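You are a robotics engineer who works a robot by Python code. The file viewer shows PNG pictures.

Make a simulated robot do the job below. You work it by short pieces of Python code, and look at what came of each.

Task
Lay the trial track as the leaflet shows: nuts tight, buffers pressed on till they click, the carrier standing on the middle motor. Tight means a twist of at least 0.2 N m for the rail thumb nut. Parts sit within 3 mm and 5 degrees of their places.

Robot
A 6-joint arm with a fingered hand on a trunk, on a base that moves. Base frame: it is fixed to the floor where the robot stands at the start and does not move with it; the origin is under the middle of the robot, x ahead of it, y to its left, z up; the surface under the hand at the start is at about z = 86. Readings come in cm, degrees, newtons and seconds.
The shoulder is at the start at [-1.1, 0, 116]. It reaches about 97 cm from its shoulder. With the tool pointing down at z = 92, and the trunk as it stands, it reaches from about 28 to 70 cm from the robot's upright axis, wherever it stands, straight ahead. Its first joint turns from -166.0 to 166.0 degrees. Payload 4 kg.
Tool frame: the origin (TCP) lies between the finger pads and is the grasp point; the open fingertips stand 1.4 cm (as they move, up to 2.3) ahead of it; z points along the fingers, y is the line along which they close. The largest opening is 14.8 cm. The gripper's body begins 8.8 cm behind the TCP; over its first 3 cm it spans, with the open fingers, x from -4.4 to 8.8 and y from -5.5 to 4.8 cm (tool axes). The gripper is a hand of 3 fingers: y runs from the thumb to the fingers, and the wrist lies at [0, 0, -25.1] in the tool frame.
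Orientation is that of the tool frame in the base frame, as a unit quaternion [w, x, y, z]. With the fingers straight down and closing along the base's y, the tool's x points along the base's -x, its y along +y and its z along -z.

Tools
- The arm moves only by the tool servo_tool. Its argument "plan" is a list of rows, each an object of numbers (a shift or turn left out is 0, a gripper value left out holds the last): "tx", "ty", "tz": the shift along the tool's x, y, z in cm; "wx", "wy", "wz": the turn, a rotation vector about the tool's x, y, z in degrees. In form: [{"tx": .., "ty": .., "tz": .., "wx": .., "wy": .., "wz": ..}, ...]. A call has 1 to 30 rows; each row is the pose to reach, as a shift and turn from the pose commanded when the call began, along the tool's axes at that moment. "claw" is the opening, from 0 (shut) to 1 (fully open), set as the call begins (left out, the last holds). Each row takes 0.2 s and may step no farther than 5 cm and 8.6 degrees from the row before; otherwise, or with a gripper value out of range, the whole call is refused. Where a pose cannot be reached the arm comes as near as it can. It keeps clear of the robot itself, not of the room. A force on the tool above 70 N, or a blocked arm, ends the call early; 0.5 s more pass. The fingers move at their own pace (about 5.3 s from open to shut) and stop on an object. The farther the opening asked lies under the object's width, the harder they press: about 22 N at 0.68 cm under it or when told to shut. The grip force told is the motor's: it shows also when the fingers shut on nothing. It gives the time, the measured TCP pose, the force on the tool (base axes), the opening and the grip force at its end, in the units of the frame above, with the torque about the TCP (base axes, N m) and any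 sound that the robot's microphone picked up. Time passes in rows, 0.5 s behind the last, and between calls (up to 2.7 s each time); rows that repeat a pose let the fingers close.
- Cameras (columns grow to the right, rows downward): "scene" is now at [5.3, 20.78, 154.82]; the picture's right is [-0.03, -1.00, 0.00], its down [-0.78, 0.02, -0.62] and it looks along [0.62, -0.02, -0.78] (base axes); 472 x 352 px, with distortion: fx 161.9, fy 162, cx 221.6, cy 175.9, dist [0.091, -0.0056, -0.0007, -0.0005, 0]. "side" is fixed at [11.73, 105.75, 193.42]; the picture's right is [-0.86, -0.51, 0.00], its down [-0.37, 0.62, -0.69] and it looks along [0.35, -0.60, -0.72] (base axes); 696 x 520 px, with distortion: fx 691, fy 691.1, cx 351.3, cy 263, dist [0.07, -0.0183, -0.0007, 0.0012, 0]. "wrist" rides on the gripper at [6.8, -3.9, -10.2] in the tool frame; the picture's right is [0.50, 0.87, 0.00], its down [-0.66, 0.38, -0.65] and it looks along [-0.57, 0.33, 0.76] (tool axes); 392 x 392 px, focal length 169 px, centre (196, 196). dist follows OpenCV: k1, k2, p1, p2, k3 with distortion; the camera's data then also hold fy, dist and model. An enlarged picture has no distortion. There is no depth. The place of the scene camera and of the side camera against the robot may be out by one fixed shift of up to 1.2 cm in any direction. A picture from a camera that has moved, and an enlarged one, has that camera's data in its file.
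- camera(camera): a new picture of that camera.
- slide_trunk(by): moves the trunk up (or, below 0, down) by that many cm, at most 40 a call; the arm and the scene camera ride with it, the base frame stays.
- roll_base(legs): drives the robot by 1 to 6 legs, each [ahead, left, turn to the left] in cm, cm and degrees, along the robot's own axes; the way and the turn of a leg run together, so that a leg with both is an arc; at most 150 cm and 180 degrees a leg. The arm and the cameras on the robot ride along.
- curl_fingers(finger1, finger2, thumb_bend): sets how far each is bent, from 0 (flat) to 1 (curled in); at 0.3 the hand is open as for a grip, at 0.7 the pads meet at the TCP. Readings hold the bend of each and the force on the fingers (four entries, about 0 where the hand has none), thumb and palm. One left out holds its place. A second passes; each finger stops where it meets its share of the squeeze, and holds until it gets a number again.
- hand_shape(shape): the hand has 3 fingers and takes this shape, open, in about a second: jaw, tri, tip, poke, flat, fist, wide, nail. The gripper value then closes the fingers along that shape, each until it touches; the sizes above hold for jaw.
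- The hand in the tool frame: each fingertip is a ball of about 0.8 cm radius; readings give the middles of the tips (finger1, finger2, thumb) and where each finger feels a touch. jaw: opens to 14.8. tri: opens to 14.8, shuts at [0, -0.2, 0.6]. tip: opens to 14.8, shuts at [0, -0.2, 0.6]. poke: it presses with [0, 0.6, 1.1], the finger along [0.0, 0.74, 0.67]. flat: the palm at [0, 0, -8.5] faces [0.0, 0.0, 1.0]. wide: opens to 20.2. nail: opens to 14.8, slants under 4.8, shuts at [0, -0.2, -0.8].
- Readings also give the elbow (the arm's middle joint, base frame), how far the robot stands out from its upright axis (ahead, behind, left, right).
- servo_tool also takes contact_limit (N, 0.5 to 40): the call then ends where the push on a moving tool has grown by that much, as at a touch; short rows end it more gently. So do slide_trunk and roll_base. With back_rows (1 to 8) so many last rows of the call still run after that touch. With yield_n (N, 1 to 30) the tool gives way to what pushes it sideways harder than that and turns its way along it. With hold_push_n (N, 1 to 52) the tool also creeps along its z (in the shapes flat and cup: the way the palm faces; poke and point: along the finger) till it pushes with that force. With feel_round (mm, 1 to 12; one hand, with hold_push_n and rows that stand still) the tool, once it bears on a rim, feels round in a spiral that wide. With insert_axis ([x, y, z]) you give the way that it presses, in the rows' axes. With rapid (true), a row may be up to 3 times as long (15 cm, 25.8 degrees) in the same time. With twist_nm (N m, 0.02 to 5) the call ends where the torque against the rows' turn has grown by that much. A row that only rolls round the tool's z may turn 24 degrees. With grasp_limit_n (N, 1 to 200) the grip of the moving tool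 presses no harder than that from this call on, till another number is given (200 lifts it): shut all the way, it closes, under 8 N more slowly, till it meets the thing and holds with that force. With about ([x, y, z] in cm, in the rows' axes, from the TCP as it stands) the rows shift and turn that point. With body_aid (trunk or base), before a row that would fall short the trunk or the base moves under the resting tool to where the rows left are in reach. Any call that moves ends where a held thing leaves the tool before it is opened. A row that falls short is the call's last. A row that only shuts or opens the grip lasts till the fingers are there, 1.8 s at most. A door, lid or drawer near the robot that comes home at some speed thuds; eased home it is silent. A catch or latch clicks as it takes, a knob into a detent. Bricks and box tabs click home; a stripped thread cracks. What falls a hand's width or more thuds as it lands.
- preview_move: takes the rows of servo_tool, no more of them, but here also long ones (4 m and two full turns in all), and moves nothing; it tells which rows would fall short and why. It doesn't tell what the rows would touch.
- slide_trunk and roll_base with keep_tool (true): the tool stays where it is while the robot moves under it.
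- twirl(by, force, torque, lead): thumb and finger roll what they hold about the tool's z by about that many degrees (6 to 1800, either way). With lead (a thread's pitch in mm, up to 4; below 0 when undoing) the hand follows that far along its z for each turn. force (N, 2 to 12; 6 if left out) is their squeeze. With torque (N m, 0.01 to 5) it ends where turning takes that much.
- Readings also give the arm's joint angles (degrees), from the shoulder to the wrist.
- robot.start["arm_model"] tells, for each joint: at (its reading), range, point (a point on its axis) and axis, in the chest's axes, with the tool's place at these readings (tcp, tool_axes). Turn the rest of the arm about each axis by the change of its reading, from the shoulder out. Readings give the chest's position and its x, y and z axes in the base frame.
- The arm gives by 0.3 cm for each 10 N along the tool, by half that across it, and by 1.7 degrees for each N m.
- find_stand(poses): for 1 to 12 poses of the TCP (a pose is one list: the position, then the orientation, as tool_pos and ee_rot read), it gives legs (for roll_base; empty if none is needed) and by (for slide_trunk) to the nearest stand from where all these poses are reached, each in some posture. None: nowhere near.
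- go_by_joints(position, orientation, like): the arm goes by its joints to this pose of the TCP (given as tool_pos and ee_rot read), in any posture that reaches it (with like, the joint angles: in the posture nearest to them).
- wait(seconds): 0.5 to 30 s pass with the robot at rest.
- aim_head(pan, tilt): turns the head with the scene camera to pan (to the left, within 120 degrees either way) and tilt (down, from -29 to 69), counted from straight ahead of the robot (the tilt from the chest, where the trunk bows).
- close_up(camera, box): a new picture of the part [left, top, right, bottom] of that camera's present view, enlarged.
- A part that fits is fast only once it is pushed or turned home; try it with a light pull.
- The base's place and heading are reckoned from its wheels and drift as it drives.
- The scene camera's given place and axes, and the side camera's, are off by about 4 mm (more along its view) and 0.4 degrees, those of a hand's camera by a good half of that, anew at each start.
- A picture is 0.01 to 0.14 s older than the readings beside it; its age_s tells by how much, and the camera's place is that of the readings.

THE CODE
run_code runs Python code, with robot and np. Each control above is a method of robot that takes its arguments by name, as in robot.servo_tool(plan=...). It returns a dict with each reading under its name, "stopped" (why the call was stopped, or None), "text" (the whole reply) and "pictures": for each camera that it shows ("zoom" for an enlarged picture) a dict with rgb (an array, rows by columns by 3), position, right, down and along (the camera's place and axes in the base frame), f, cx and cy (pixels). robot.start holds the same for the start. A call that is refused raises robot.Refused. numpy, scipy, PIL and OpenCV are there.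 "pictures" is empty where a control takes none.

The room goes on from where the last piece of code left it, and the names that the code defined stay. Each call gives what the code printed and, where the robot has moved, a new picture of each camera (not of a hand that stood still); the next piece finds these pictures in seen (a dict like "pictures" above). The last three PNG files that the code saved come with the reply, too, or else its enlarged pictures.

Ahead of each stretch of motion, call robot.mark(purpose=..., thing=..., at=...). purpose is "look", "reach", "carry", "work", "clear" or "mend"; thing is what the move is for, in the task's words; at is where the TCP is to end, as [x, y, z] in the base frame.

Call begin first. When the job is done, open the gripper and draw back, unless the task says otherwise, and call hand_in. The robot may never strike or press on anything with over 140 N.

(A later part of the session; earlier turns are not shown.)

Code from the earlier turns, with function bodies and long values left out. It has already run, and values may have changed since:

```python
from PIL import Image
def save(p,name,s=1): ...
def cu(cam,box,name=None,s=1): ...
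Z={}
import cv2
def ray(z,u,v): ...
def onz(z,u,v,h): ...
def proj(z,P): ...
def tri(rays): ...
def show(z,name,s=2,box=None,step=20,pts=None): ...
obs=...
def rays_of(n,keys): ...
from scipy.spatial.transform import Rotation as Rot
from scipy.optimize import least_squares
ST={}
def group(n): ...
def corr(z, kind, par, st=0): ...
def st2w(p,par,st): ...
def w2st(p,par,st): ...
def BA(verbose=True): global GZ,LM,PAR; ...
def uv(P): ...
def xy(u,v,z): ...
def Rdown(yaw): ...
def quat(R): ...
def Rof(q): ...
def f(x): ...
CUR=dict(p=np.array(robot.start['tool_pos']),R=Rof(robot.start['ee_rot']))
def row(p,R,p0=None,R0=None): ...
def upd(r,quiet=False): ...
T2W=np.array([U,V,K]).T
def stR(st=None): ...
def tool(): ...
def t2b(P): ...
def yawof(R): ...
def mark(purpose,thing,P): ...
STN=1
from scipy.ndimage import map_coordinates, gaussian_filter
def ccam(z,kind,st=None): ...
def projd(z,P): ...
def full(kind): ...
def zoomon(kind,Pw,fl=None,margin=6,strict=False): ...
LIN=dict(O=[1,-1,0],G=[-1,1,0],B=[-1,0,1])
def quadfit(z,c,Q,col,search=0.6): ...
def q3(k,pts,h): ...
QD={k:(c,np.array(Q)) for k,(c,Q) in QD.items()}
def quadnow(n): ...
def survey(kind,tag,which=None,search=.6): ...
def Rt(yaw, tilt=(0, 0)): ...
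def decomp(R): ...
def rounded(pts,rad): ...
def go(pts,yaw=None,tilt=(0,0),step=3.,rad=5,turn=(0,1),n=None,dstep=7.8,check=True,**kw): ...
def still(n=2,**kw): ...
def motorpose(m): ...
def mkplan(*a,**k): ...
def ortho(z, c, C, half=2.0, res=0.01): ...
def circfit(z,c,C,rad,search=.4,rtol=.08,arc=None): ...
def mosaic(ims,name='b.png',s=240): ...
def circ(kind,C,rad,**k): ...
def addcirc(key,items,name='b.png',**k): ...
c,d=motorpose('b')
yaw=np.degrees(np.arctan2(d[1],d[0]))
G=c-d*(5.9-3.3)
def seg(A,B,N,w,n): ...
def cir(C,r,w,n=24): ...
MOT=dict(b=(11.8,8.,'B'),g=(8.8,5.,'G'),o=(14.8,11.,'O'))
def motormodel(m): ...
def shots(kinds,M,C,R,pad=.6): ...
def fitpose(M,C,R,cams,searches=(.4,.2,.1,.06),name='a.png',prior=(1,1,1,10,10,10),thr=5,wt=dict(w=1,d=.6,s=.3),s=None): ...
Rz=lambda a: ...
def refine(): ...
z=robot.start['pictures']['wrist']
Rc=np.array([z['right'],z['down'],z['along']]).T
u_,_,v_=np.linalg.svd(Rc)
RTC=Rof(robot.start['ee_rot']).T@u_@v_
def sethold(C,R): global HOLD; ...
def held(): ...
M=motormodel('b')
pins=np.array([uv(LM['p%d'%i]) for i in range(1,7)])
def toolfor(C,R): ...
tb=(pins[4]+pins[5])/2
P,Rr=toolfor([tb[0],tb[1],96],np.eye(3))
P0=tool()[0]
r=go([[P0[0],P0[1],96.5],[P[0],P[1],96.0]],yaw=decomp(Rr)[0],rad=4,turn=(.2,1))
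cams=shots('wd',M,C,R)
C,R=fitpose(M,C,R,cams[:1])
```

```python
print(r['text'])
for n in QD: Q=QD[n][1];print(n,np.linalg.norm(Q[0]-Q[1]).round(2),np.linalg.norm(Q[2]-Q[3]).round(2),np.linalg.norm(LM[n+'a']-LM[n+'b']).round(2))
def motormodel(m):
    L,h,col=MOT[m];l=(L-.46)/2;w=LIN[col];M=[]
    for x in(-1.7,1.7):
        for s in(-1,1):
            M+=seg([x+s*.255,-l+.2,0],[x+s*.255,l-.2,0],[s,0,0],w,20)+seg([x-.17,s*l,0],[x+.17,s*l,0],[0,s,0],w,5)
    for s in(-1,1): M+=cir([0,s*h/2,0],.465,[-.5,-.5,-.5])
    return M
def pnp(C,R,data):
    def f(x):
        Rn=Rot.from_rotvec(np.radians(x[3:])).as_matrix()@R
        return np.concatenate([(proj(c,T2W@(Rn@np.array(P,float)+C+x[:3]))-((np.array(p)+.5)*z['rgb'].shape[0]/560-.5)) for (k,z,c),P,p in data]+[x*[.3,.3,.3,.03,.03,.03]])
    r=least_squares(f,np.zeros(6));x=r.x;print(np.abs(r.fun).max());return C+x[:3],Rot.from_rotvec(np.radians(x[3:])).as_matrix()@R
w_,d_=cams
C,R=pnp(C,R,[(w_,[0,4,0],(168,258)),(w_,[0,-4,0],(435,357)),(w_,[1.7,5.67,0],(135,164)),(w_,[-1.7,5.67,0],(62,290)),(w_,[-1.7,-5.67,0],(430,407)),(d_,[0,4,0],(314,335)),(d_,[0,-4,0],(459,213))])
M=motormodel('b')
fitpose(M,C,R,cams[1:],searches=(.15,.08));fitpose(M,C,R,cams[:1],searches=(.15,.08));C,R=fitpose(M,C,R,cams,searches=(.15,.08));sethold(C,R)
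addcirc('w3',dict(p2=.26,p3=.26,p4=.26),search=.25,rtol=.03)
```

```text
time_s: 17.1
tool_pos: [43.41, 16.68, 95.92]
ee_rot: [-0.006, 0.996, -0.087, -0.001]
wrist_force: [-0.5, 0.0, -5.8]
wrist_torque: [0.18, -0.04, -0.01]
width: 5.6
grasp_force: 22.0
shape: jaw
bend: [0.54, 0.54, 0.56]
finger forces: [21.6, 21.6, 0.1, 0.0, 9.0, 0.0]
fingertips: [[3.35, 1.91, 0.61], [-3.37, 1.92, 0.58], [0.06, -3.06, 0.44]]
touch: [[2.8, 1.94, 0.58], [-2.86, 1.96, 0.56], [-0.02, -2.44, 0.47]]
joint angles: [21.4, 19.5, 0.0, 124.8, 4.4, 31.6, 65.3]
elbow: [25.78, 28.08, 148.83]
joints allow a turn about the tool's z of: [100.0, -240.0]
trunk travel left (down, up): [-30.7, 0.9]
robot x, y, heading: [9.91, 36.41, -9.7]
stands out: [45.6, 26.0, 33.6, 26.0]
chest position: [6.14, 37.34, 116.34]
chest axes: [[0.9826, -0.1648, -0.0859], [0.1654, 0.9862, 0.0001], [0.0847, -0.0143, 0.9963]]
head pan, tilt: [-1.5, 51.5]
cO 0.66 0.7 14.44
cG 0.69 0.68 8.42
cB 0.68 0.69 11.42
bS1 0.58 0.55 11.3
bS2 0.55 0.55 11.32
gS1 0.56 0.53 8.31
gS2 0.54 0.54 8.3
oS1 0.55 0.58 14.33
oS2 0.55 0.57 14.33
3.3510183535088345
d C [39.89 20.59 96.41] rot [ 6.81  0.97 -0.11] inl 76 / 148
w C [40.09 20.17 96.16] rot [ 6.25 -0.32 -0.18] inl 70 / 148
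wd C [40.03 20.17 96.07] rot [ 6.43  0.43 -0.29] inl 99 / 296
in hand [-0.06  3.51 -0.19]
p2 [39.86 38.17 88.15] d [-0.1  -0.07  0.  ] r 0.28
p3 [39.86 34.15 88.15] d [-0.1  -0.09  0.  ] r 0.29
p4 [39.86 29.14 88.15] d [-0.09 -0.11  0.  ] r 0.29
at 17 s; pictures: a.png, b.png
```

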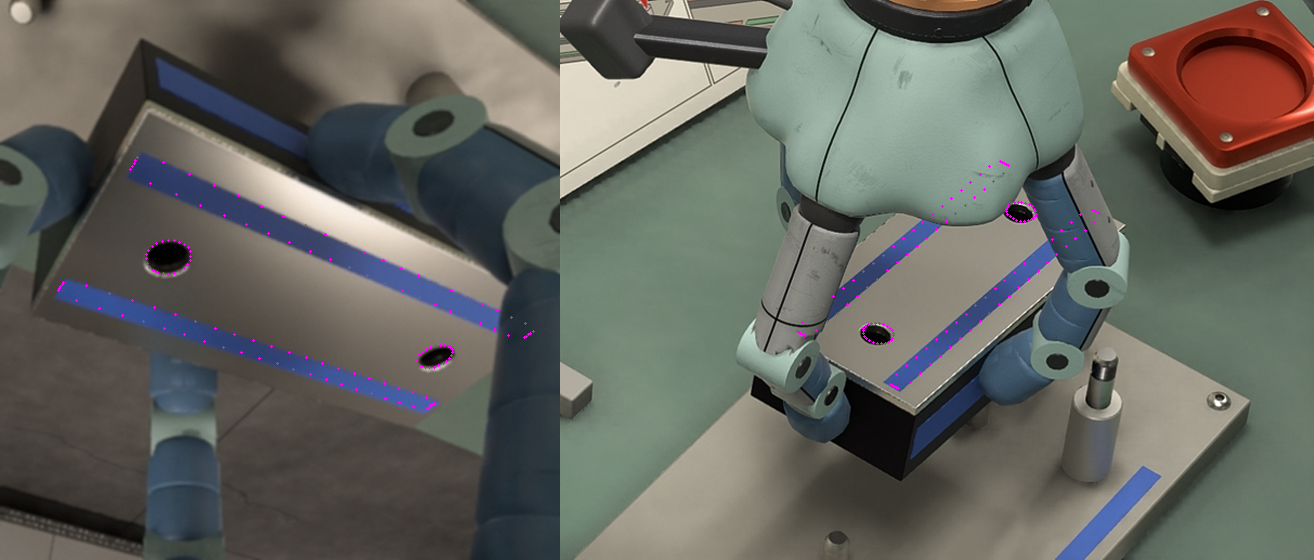

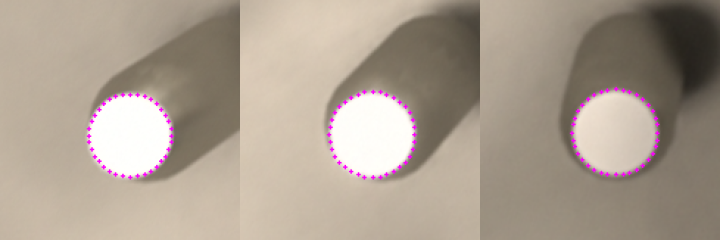

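```python
BA();pins=np.array([uv(LM['p%d'%i]) for i in range(1,7)]);print(pins)
def motormodel(m):
    L,h,col=MOT[m];l=(L-.48)/2;w=LIN[col];M=[]
    for x in(-1.7,1.7):
        for s in(-1,1):
            M+=seg([x+s*.275,-l+.2,0],[x+s*.275,l-.2,0],[s,0,0],w,20)+seg([x-.17,s*l,0],[x+.17,s*l,0],[0,s,0],w,5)
    for s in(-1,1): M+=cir([0,s*h/2,0],.465,[-.5,-.5,-.5])
    return M
M=motormodel('b');refine();C,R=held();C,R=fitpose(M,C,R,shots('wd',M,C,R),searches=(.2,.08));sethold(C,R)
tb=(pins[4]+pins[5])/2;P,Rr=toolfor([tb[0],tb[1],tb[2]+2.93+.35],np.eye(3));y,t=decomp(Rr);print(P,y,t)
r=go([P+[0,0,3.2],P],yaw=y,tilt=t,rad=1,turn=(0,.5),step=1.2,dstep=3)
refine();C,R=held();print(C);C,R=fitpose(M,C,R,shots('wd',M,C,R),searches=(.3,.15,.08));sethold(C,R);print(r['finger forces'],tb)
```

```text
{'d': [0.2, -0.08, -0.53, 0.36, -0.11, 0.07], 's': [0.23, -0.02, 0.13, -0.09, -0.01, 0.29], 'w': [-0.12, -0.08, -0.04, -0.06, -0.11, 0.1], 'shift': [0.14, 0.5, 0.71], 'st1': [-0.13, 0.05, 0.41]}
{'buf': np.float64(88.69), 'car': np.float64(90.05), 'lfBL': np.float64(86.04), 'motor': np.float64(88.71), 'nut': np.float64(86.93), 'pin': np.float64(88.14), 'plate': np.float64(86.89), 'post': np.float64(91.94), 'rail': np.float64(87.12), 'screw': np.float64(87.07), 'stud': np.float64(92.16), 'table': np.float64(85.77)} sd z 0.2 sd xy [0.09 0.09] sd w [0.04 0.13 0.15 0.08 0.08 0.07]
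{'dA': 0.03, 'dB': 0.02, 'sA': 0.08, 'sB': 0.05, 'wA': 0.04, 'dC': 0.02, 'dD': 0.03, 'sC': 0.11, 'sD': 0.09, 'dE': 0.01, 'd3': 0.01, 's1': 0.02, 'dF': 0.01, 'sF': 0.04, 'wF': 0.01, 'd1': 0.01, 'w1': 0.02, 'w2': 0.01, 'w3': 0.01}
[[39.97 49.33 88.14]
 [39.94 38.31 88.14]
 [39.93 34.3  88.14]
 [39.92 29.28 88.14]
 [39.91 25.28 88.14]
 [39.92 17.26 88.14]]
wd C [40.05 20.28 96.1 ] rot [ 5.79  0.89 -0.19] inl 127 / 296
in hand [-0.06  3.48 -0.21]
[39.97 24.71 90.89] -89.98611626257681 [ 0.76 -5.25]
t 18.6 uv [39.85 24.94 90.87] yaw -89.75 tilt [ 0.7  -5.34] F [-0.9, 0.2, -5.4] T [0.17, -0.01, -0.01] w 5.58 g 22.0 stop None
[39.8 21.5 91.4]
wd C [39.96 21.46 91.2 ] rot [ 0.26  0.51 -0.21] inl 132 / 296
in hand [ 0.1   3.49 -0.01]
[22.5, 22.7, 0.0, 0.0, 6.7, 0.0] [39.91 21.27 88.14]
at 19 s; pictures: scene, wrist, side, a.png
```

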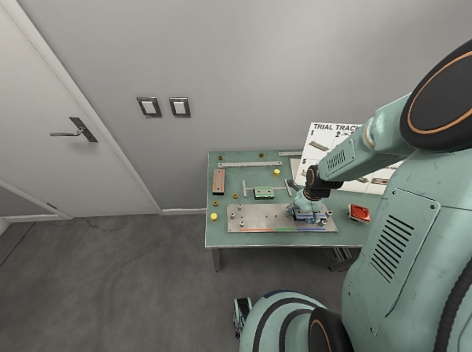

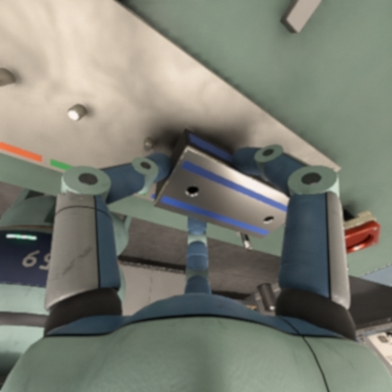

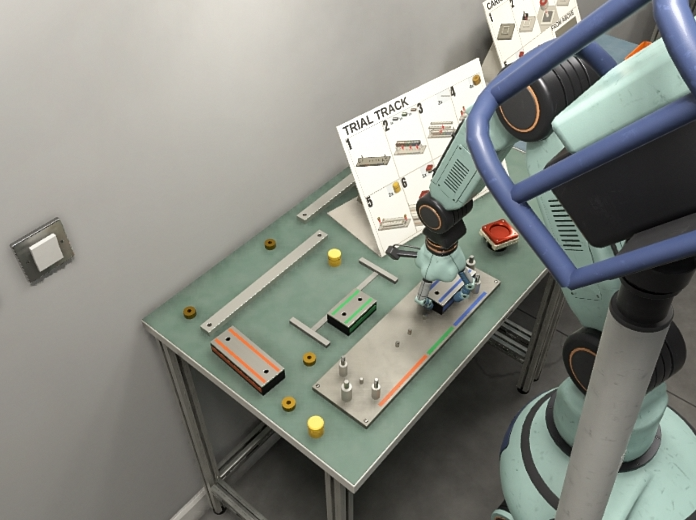

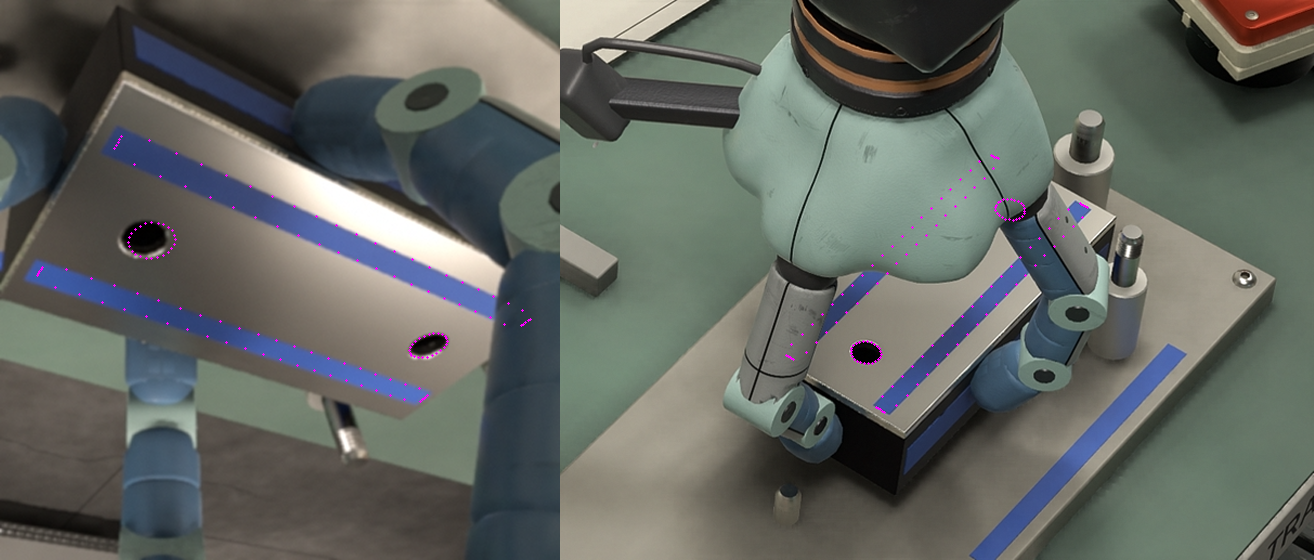

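```python
def platemodel(pinsv=(1,2,3,4,5,6),studs=('LF','LN','RF','RN')):
    M=[];O=uv((LM['p1']+LM['p6'])/2)
    L=lambda n:uv(LM[n])-O
    for i in pinsv: M+=cir(L('p%d'%i),.28,None,20)
    for s in studs: M+=cir(L('st'+s),.28,None,12)
    for n in('cO','cG','cB'):
        a,b=L(n+'a'),L(n+'b');w=LIN[n[1]]
        for s in(-1,1): M+=seg(a+[s*.345,-.2,0],b+[s*.345,.2,0],[s,0,0],w,20)
        M+=seg(a+[-.2,0,0],a+[.2,0,0],[0,1,0],w,6)+seg(b+[-.2,0,0],b+[.2,0,0],[0,-1,0],w,6)
    w=[.7,.2,.2]
    M+=seg(L('cLF'),L('cRF'),[1,0,0],w,40)+seg(L('cRF'),L('cRN'),[0,-1,0],w,16)+seg(L('cLF'),L('cLN'),[0,1,0],w,16)
    return M,O
def tiles():
    out=[]
    for y0 in(0,145):
        for x0 in(0,123,247):
            z=cu('wrist',[x0,y0,x0+145,y0+145]);out.append(('w',z,ccam(z,'w')))
    return out
def fixcam(cam,dC,dR,O):
    k,z,c=cam
    if k!='w': return cam
    c=dict(c);A=T2W@dR.T@T2W.T
    c['position']=T2W@(dR.T@(T2W.T@c['position']-O-dC)+O)
    for a in('right','down','along'): c[a]=A@c[a]
    return k,z,c
def regrid(name):
    im=np.array(Image.open(name));w=im.shape[1]//2;Image.fromarray(np.vstack([im[:,:w],im[:,w:]])).save(name)
PM,O=platemodel((1,2,3,4),('RN',));tl=tiles()
Cp,Rp=fitpose(PM,O,np.eye(3),tl,searches=(.3,.15,.08),name='b.png',prior=(.2,.2,.2,.3,.3,.3),s=1);regrid('b.png');print('plate seen at',Cp-O)
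cams=shots('wd',M,C,R)
C1,R1=fitpose(M,C+[-.15,0,.2],R,cams[:1],searches=(.3,.15,.08))
cams=[fixcam(c_,Cp-O,Rp,O) for c_ in cams]
C1=Rp.T@(C1-Cp)+O;R1=Rp.T@R1;print(C1)
C2,R2=fitpose(M,C1,R1,cams,searches=(.3,.15,.08))
```

```text
wwwwww C [40.05 33.51 88.2 ] rot [-0.1   0.44  0.05] inl 96 / 1920
plate seen at [0.11 0.21 0.06]
w C [40.09 21.73 91.43] rot [ 0.5 -0.2 -0.3] inl 82 / 148
[39.95 21.51 91.35]
wd C [39.92 21.47 91.28] rot [ 0.03 -1.25 -0.09] inl 122 / 296
at 19 s; pictures: b.png, a.png
```

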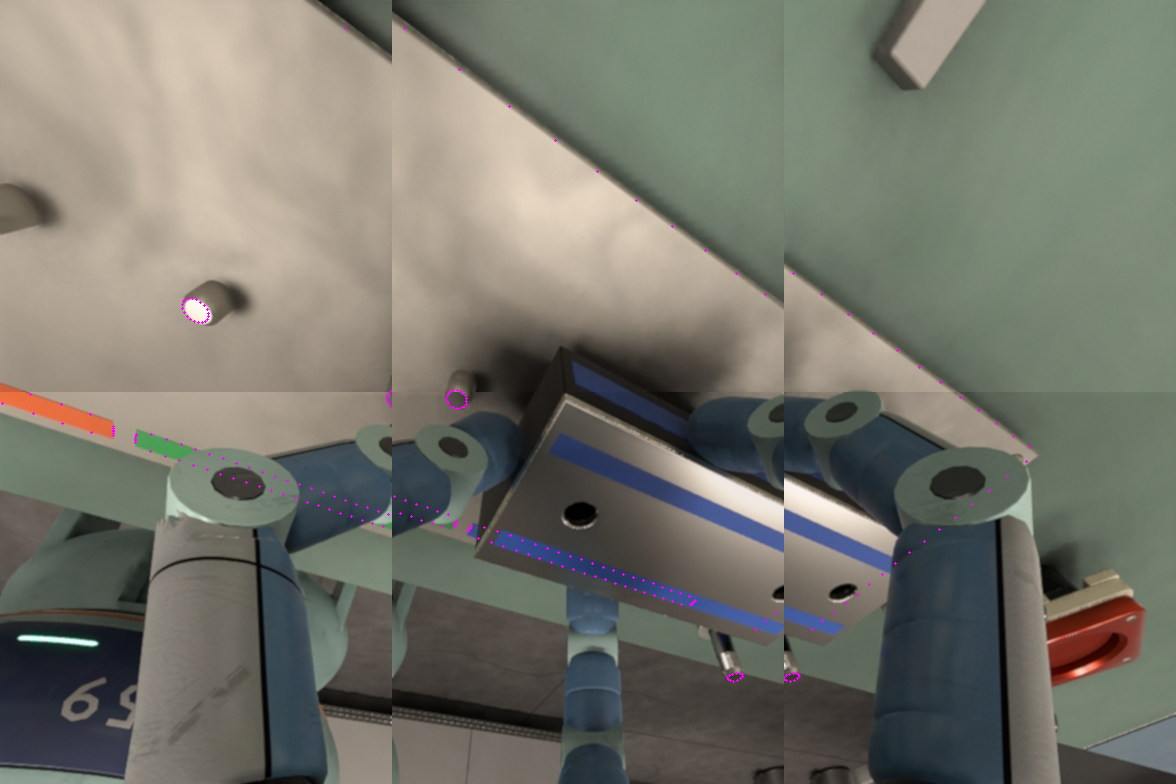

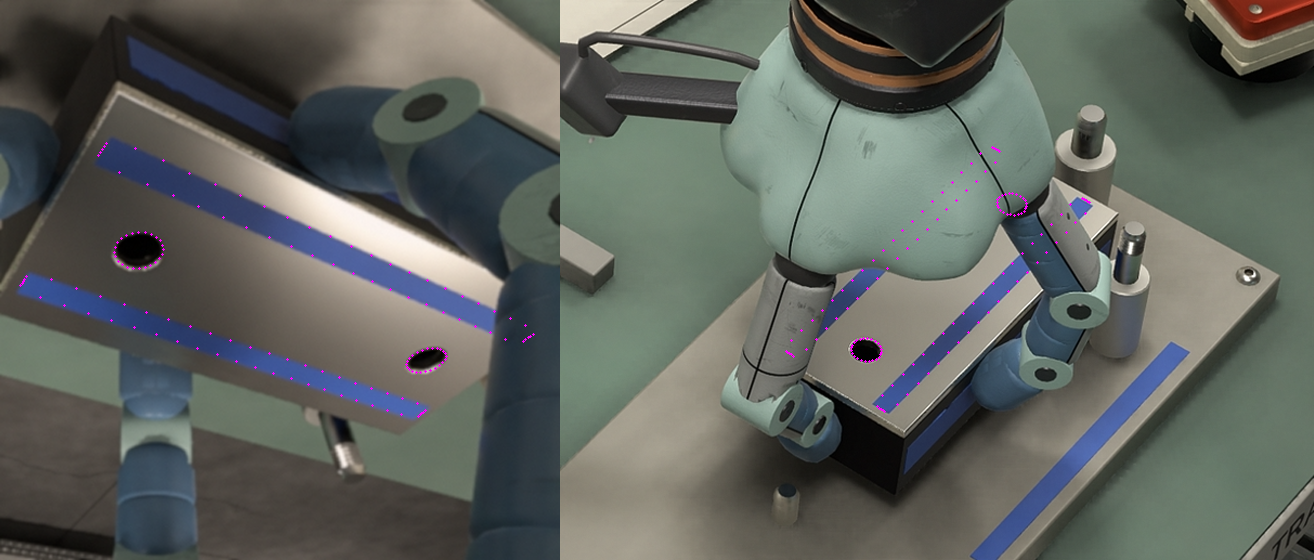

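```python
def rel(ds,rots=None,about=None,**kw):
    # rows as shifts (table axes) and turns (rotation vector, table axes) from the present command; about = point in table frame
    P0,R0=tool();pl=[]
    for i,d in enumerate(ds):
        dR=Rot.from_rotvec(np.radians(rots[i] if rots is not None else [0,0,0])).as_matrix();A=P0 if about is None else np.array(about)
        pl.append(row(A+dR@(P0-A)+d,dR@R0,P0,R0))
    return upd(robot.servo_tool(plan=pl,**kw))
sethold(Rp@(C2-O)+Cp,Rp@R2)
r=rel([[-.04,-.2,-.05]]+[[-.04,-.2,-z] for z in(.2,.45,.7,.95,1.2,1.45,1.7)],contact_limit=7)
C,R=held();print(C);C,R=fitpose(M,[tb[0],tb[1],C[2]],np.eye(3),shots('d',M,C,R),searches=(.3,.15,.08),prior=(.05,.05,1,3,3,1));print(r['text'])
```

```text
in hand [ 0.21  3.28 -0.18]
t 20.9 uv [39.89 24.78 89.59] yaw -89.87 tilt [ 0.58 -5.35] F [-0.4, 0.4, -4.1] T [0.25, 0.06, 0.0] w 5.51 g 21.9 stop stopped in row 8: the force on the tool changed by as much as was asked; the commanded pose now lies on the row's line, as far along as the tool got
[40.1  21.53 90.08]
d C [39.9  21.27 89.95] rot [-0.13  0.2  -0.32] inl 63 / 148
time_s: 20.9
tool_pos: [43.36, 17.73, 89.59]
ee_rot: [0.047, 0.995, -0.083, 0.001]
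wrist_force: [-0.4, 0.4, -4.1]
wrist_torque: [0.25, 0.06, 0.0]
width: 5.51
grasp_force: 21.9
shape: jaw
bend: [0.54, 0.54, 0.57]
finger forces: [22.7, 23.2, 0.1, 0.0, 5.9, 0.1]
fingertips: [[3.21, 1.92, 0.57], [-3.26, 1.94, 0.56], [0.03, -2.97, 0.53]]
touch: [[2.76, 1.91, 0.45], [-2.9, 1.9, 0.49], [-0.02, -2.6, 0.45]]
joint angles: [16.5, 27.4, 0.0, 128.2, -11.6, 17.9, 84.6]
elbow: [30.19, 27.06, 145.9]
joints allow a turn about the tool's z of: [90.0, -260.0]
trunk travel left (down, up): [-30.8, 0.9]
robot x, y, heading: [9.91, 36.41, -9.7]
stands out: [45.3, 26.0, 33.6, 26.0]
chest position: [6.13, 37.34, 116.33]
chest axes: [[0.9826, -0.1648, -0.0859], [0.1654, 0.9862, 0.0001], [0.0847, -0.0143, 0.9963]]
head pan, tilt: [-1.5, 51.5]
stopped in row 8: the force on the tool changed by as much as was asked; the commanded pose now lies on the row's line, as far along as the tool got
at 21 s; pictures: scene, wrist, side, a.png
```

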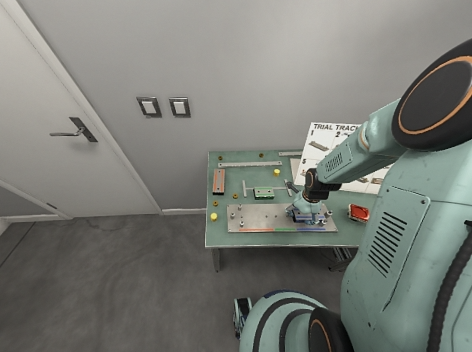

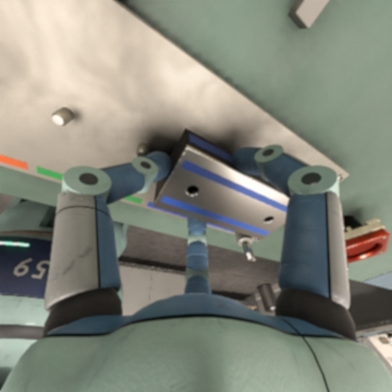

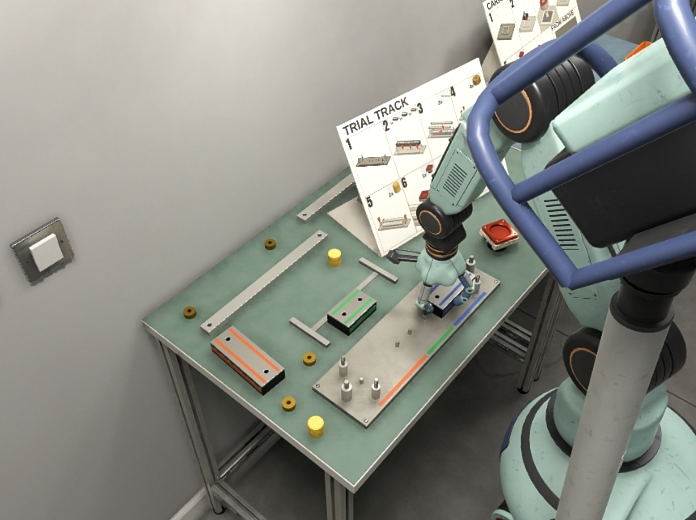

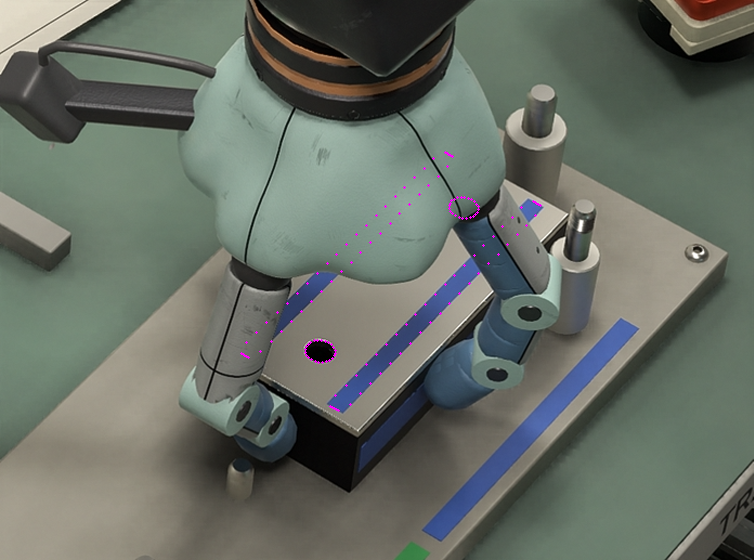

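```python
P0=tool()[0];mark('clear','blue motor',P0+[0,0,4])
r=upd(robot.curl_fingers(finger1=.48,finger2=.48,thumb_bend=.545));print(r['finger forces'],r['fingertips'])
assert max(r['finger forces'])<2
for n in('bS1','bS2'): QD.pop(n)
c,d=motorpose('g');yaw=np.degrees(np.arctan2(d[1],d[0]));G=c-d*(4.4-3.1);print(c,yaw,G)
mark('reach','green motor',[G[0],G[1],88])
r=go([P0+[0,.3,5.5],[G[0],G[1],95],[G[0],G[1],91.5]],yaw=yaw,rad=3,turn=(.15,.8))
print(r['fingertips'],r['width'])
survey('w','4');BA(False);print(motorpose('g'))
C,R=fitpose(M,[tb[0],tb[1],89.85],np.eye(3),shots('ds',M,C,R),searches=(.3,.15,.08))
```

```text
t 22.3 uv [39.94 24.5  89.42] yaw -89.76 tilt [ 0.72 -5.57] F [-0.4, -2.3, 0.9] T [0.05, 0.02, 0.01] w 5.97 g 1.5 stop None
[0.0, 0.1, 0.0, 0.0, 2.4, 0.1] [[4.18, 2.53, 0.6], [-4.31, 2.4, 0.58], [-0.05, -3.54, 0.44]]
Traceback (most recent call last):
  File "code25", line 3, in <module>
    assert max(r['finger forces'])<2
           ^^^^^^^^^^^^^^^^^^^^^^^^^
AssertionError
at 22 s; pictures: scene, wrist, side
```

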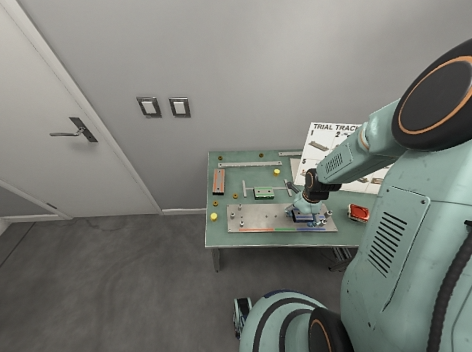

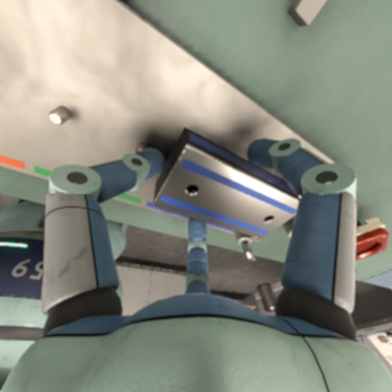

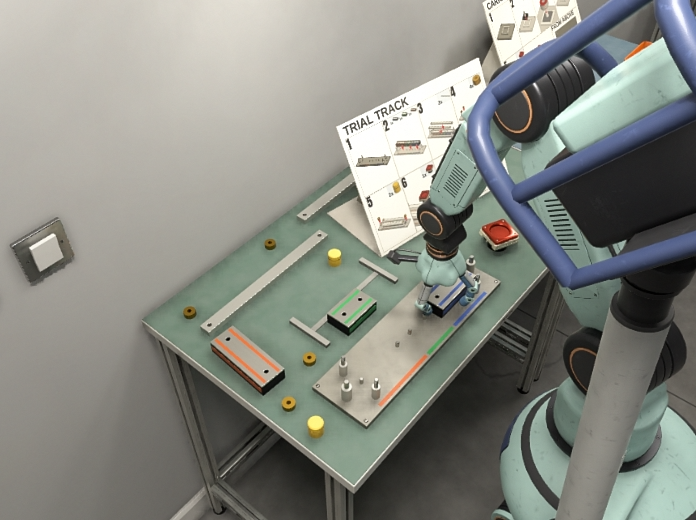

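```python
P0=tool()[0]
for n in('bS1','bS2'): QD.pop(n)
c,d=motorpose('g');yaw=np.degrees(np.arctan2(d[1],d[0]));G=c-d*(4.4-3.1);print(c,yaw,G)
mark('reach','green motor',[G[0],G[1],88])
r=go([P0+[0,0,5.5],[G[0],G[1],94]],yaw=yaw,rad=3,turn=(.15,.8))
print(r['fingertips'],r['width'])
survey('w','4');BA(False);print(motorpose('g'))
C,R=fitpose(M,[tb[0],tb[1],89.85],np.eye(3),shots('ds',M,C,R),searches=(.3,.15,.08))
```

```text
[52.1  37.38 88.71] -90.1309932291281 [52.1  38.68 88.71]
t 24.5 uv [52.  38.9 94. ] yaw -89.94 tilt [ 0.12 -0.1 ] F [0.1, -0.2, -0.2] T [0.01, 0.0, -0.03] w 6.0 g 0.0 stop None
[[4.18, 2.53, 0.6], [-4.31, 2.4, 0.58], [0.05, -3.64, 0.59]] 6.0
w4 ['gS1', 'gS2']
(array([52.12, 37.4 , 88.68]), array([-0., -1.,  0.]))
ds C [40.01 21.14 89.77] rot [-0.25 -0.26 -0.21] inl 277 / 296
at 25 s; pictures: scene, wrist, side, a.png
```

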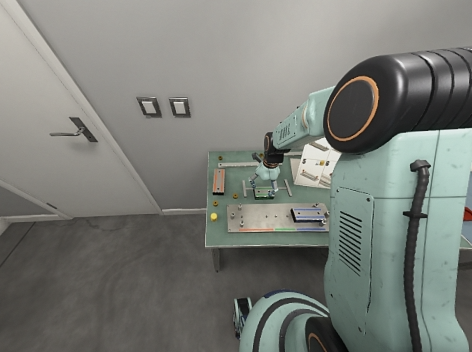

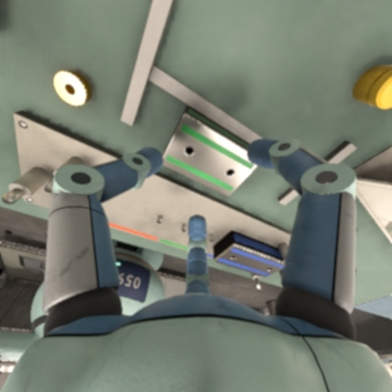

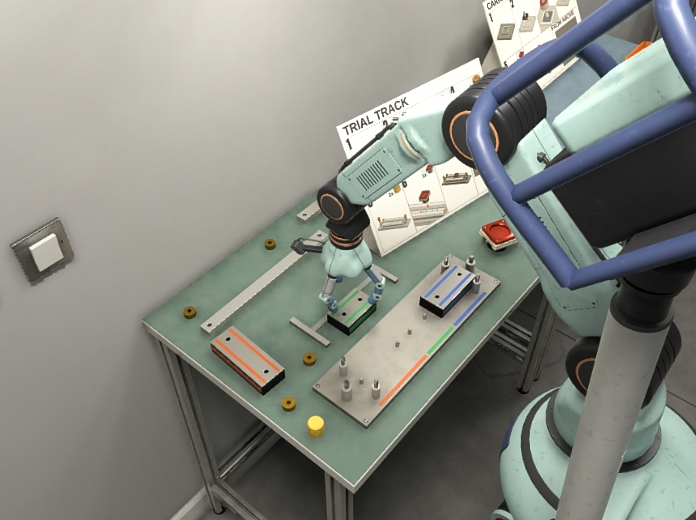

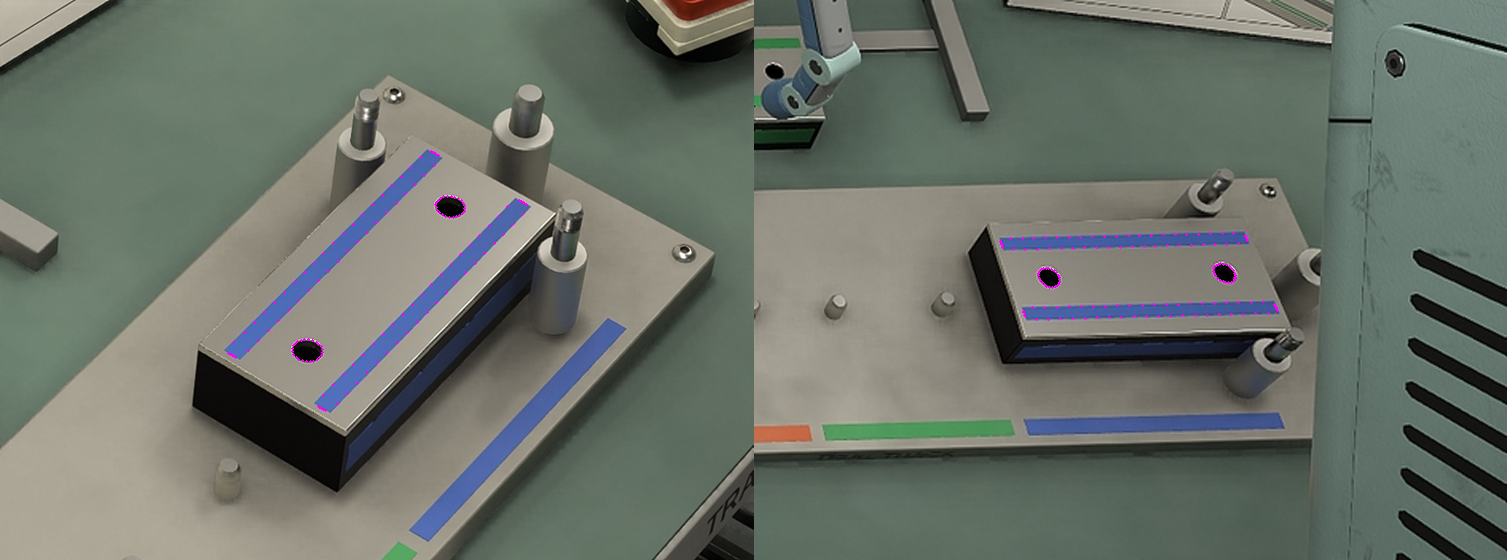

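```python
c,d=motorpose('g');G=c-d*(4.4-3.15)
r=go([[G[0],G[1],88.33]],yaw=-90.1,step=1.0,claw=.55)
r=still(1,claw=0);print(r['finger forces'],r['fingertips'])
assert min(r['finger forces'][i] for i in(0,1,4))>6
M=motormodel('g');refine();C,R=fitpose(M,c,np.eye(3),shots('w',M,c,np.eye(3)));sethold(C,Rz(np.degrees(Rot.from_matrix(R).as_rotvec()[2])))
for n in('gS1','gS2'): QD.pop(n)
pins=np.array([uv(LM['p%d'%i]) for i in range(1,7)])
tg=(pins[2]+pins[3])/2;P,Rr=toolfor([tg[0],tg[1]+.5,93.6],np.eye(3));print(P,decomp(Rr))
mark('carry','green motor',[P[0],P[1]-.3,89.4])
P0=tool()[0]
r=go([[P0[0],P0[1],94],P],yaw=decomp(Rr)[0],rad=3,turn=(.2,1),step=2.2);print(r['finger forces'],r['fingertips'])
def measure(M,PM,O,C=None,R=None,kinds='wd',searches=(.6,.3,.15,.08),pname='b.png'):
    global FIX
    refine()
    if C is None: C,R=held()
    Cp,Rp=fitpose(PM,O,np.eye(3),tiles(),searches=(.3,.15,.08),name=pname,prior=(.15,.15,.15,.2,.2,.2),s=.75);print('plate seen at',Cp-O)
    if pname: regrid(pname)
    cams=shots(kinds,M,C,R)
    C1,R1=fitpose(M,C,R,cams[:1],searches=searches)
    cams=[fixcam(c_,Cp-O,Rp,O) for c_ in cams]
    C1=Rp.T@(C1-Cp)+O;R1=Rp.T@R1;print('wrist alone',C1)
    C2,R2=fitpose(M,C1,R1,cams,searches=(.25,.15,.08))
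    sethold(Rp@(C2-O)+Cp,Rp@R2);FIX=(Cp-O,Rp,O)
    return C2,R2
PM,O=platemodel((1,2,3),('RN','RF','LF','LN'))
C,R=measure(M,PM,O);print(tg)
```

```text
t 26.8 uv [52.37 38.55 88.5 ] yaw -90.52 tilt [0.23 0.02] F [0.2, 0.1, 0.0] T [-0.03, 0.03, 0.01] w 8.13 g 0.0 stop None
t 29.0 uv [52.35 38.82 88.34] yaw -90.52 tilt [0.23 0.02] F [-1.0, 0.4, -0.1] T [-0.03, -0.02, 0.0] w 5.63 g 21.6 stop None
[17.3, 17.7, 0.0, 0.0, 17.1, 0.0] [[3.14, 1.67, 0.49], [-3.51, 1.77, 0.49], [-0.01, -3.18, 0.51]]
w C [52.13 37.25 88.89] rot [ 0.21  0.8  -0.42] inl 87 / 148
in hand [-0.2   1.58 -0.55]
[40.15 33.88 93.05] (np.float64(-90.1790953029518), array([ 0.28, -0.01]))
t 32.0 uv [40.16 33.62 93.19] yaw -89.95 tilt [-0.36  0.2 ] F [0.7, 0.2, -4.2] T [0.08, -0.02, 0.01] w 5.63 g 21.9 stop None
[20.6, 20.9, 0.1, 0.0, 14.6, 0.0] [[3.09, 1.79, 0.52], [-3.42, 2.01, 0.59], [-0.04, -3.04, 0.52]]
wwwwww C [40.02 33.3  88.19] rot [-0.16  0.33  0.19] inl 114 / 2016
plate seen at [ 0.06 -0.02  0.08]
w C [39.98 31.9  93.66] rot [2.05 1.2  0.53] inl 91 / 148
wrist alone [39.88 31.9  93.58]
wd C [39.88 31.89 93.54] rot [1.79 0.22 0.58] inl 167 / 296
in hand [-0.19  1.73 -0.44]
[39.95 31.81 88.11]
at 32 s; pictures: scene, wrist, side, b.png, a.png
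```

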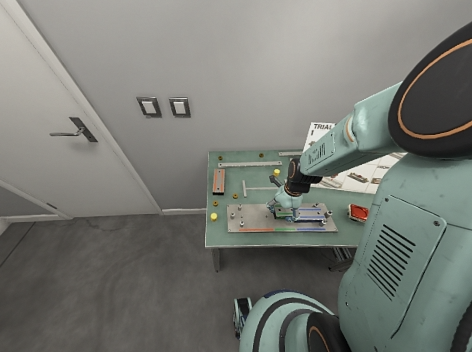

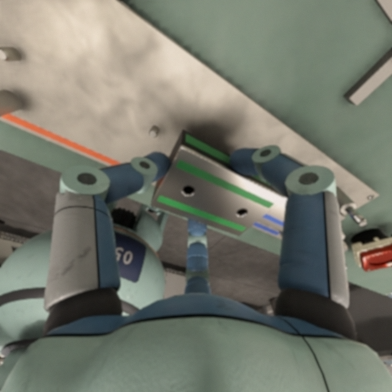

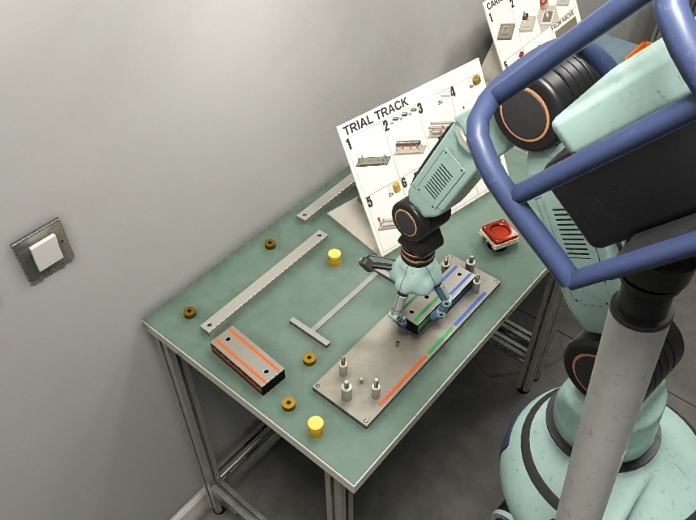

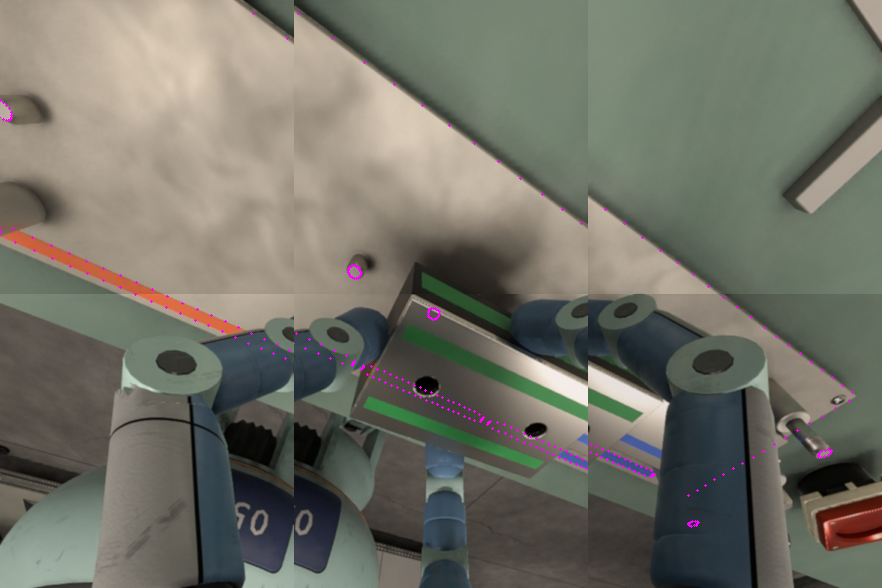

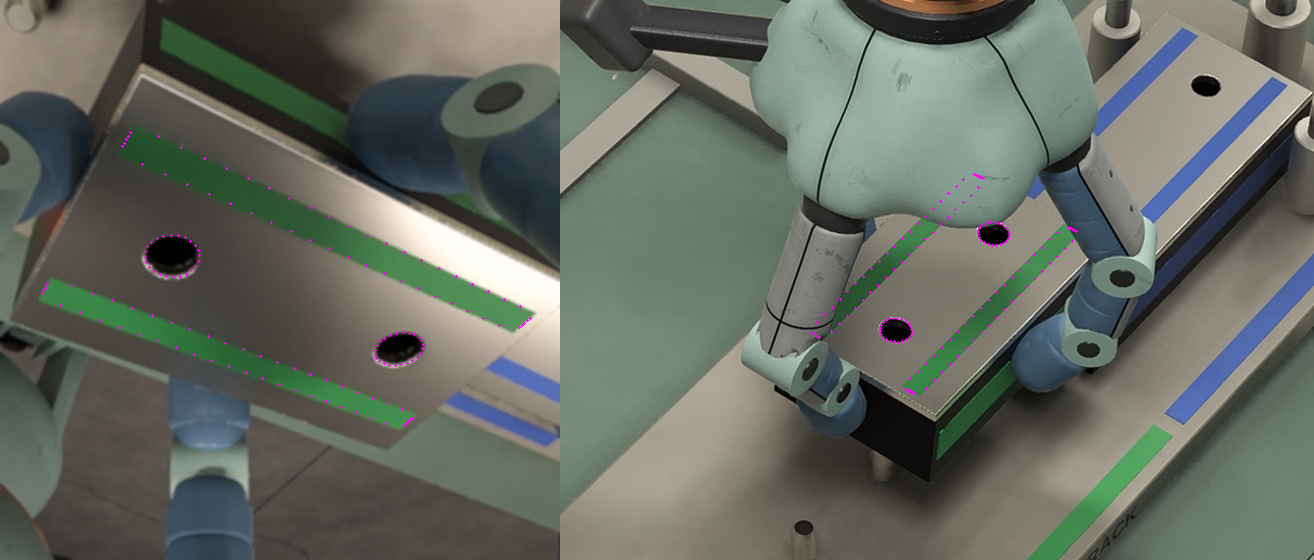

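```python
def rv(R): return np.degrees(Rot.from_matrix(R).as_rotvec())
w=rv(Rz(-.08)@R.T);d=tg-C
ds=[[d[0],d[1]+.08,-.2],[d[0],d[1]+.08,-.6],[d[0],d[1]+.08,-1.1],[d[0],d[1],-1.6],[d[0],d[1],-2.]]+[[d[0],d[1],-z] for z in(2.3,2.6,2.9,3.2,3.5,3.75,4.0)]
r=rel(ds,[w*.6]+[w]*(len(ds)-1),about=C,contact_limit=6)
C,R=held();print(C);C,R=fitpose(M,[tg[0],tg[1],C[2]],np.eye(3),shots('d',M,C,R),searches=(.3,.15,.08),prior=(.05,.05,1,3,3,1));print(r['finger forces'],r['fingertips'],r['bend'])
```

```text
t 35.1 uv [40.11 33.6  89.48] yaw -90.86 tilt [-0.1  -1.73] F [0.1, -0.4, -2.5] T [0.11, -0.07, -0.01] w 5.59 g 21.9 stop stopped in row 12: the force on the tool changed by as much as was asked; the commanded pose now lies on the row's line, as far along as the tool got
[39.9  31.88 89.97]
d C [39.94 31.81 89.88] rot [ 0.03 -0.18  0.09] inl 87 / 148
[22.0, 22.2, 0.0, 0.0, 11.9, 0.0] [[3.09, 1.79, 0.52], [-3.42, 2.01, 0.59], [-0.04, -3.04, 0.52]] [0.55, 0.53, 0.56]
at 35 s; pictures: scene, wrist, side, a.png
```

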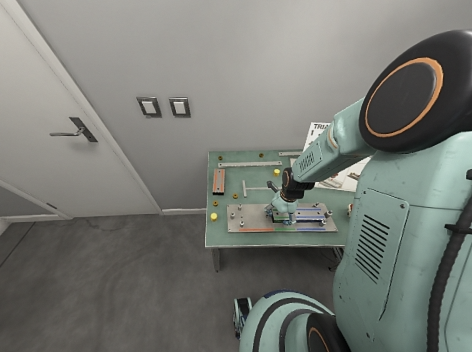

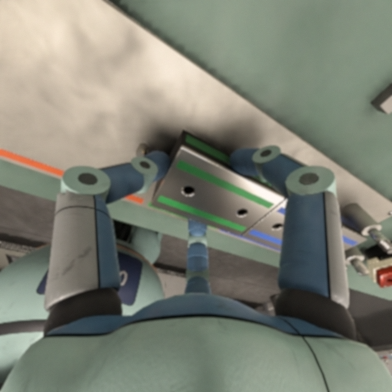

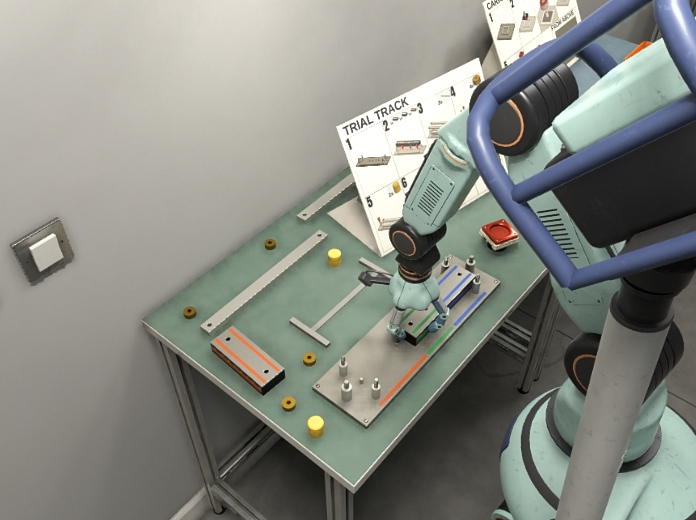

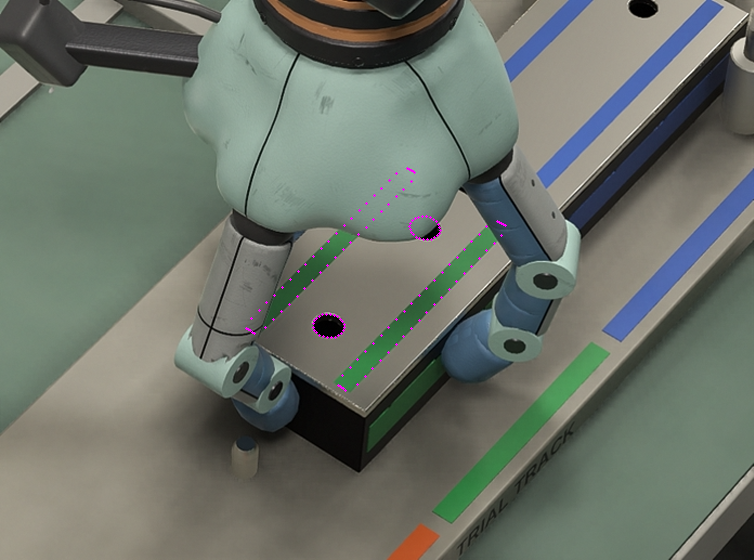

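```python
P0=tool()[0];mark('clear','green motor',P0+[0,0,4])
r=upd(robot.curl_fingers(finger1=.46,finger2=.46,thumb_bend=.535));print(r['finger forces'],r['fingertips'])
assert max(r['finger forces'])<4
c,d=motorpose('o');ao=np.degrees(np.arctan2(-d[1],-d[0]));yaw=ao-90;G=c+2.2*d+1.2*Rt(yaw)[:,1];print(c,yaw,G)
mark('reach','orange motor',[G[0],G[1],88])
r=go([P0+[0,0,7],[G[0],G[1],95]],yaw=yaw,rad=3.5,turn=(.15,.8))
survey('w','5');BA(False);print(motorpose('o'))
addcirc('w5',dict(oF=.47,oN=.47,nC=.42,nD=.42,r1L=.48),search=.3)
```

```text
t 36.3 uv [40.11 33.58 89.48] yaw -90.74 tilt [-0.09 -1.85] F [-0.2, -0.4, 0.3] T [0.01, -0.01, 0.0] w 6.28 g 0.1 stop None
[0.0, 0.1, 0.1, 0.1, 0.0, 0.0] [[4.52, 2.7, 0.56], [-4.49, 2.61, 0.63], [0.02, -3.78, 0.68]]
[59.83 59.27 88.68] -93.7512263108379 [57.56 58.21 88.68]
t 39.5 uv [57.43 58.24 95.15] yaw -93.40 tilt [-0.24  0.1 ] F [-0.1, 0.4, -0.5] T [-0.02, -0.03, 0.02] w 6.48 g 0.1 stop None
w5 ['oS2']
(array([59.69, 59.21, 88.73]), array([-1.  ,  0.06,  0.  ]))
oF [65.14 58.8  88.73] d [-0.06 -0.06  0.  ] r 0.47
oN [54.09 59.51 88.73] d [-0.13 -0.06  0.  ] r 0.46
nC [51.04 51.12 86.95] d [-0.12 -0.09  0.  ] r 0.42
nD [47.18 60.96 86.95] d [-0.14 -0.06  0.  ] r 0.42
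r1L [72.02 58.36 87.14] d [0.33 0.33 0.  ] r 0.38
at 40 s; pictures: scene, wrist, side, b.png
```

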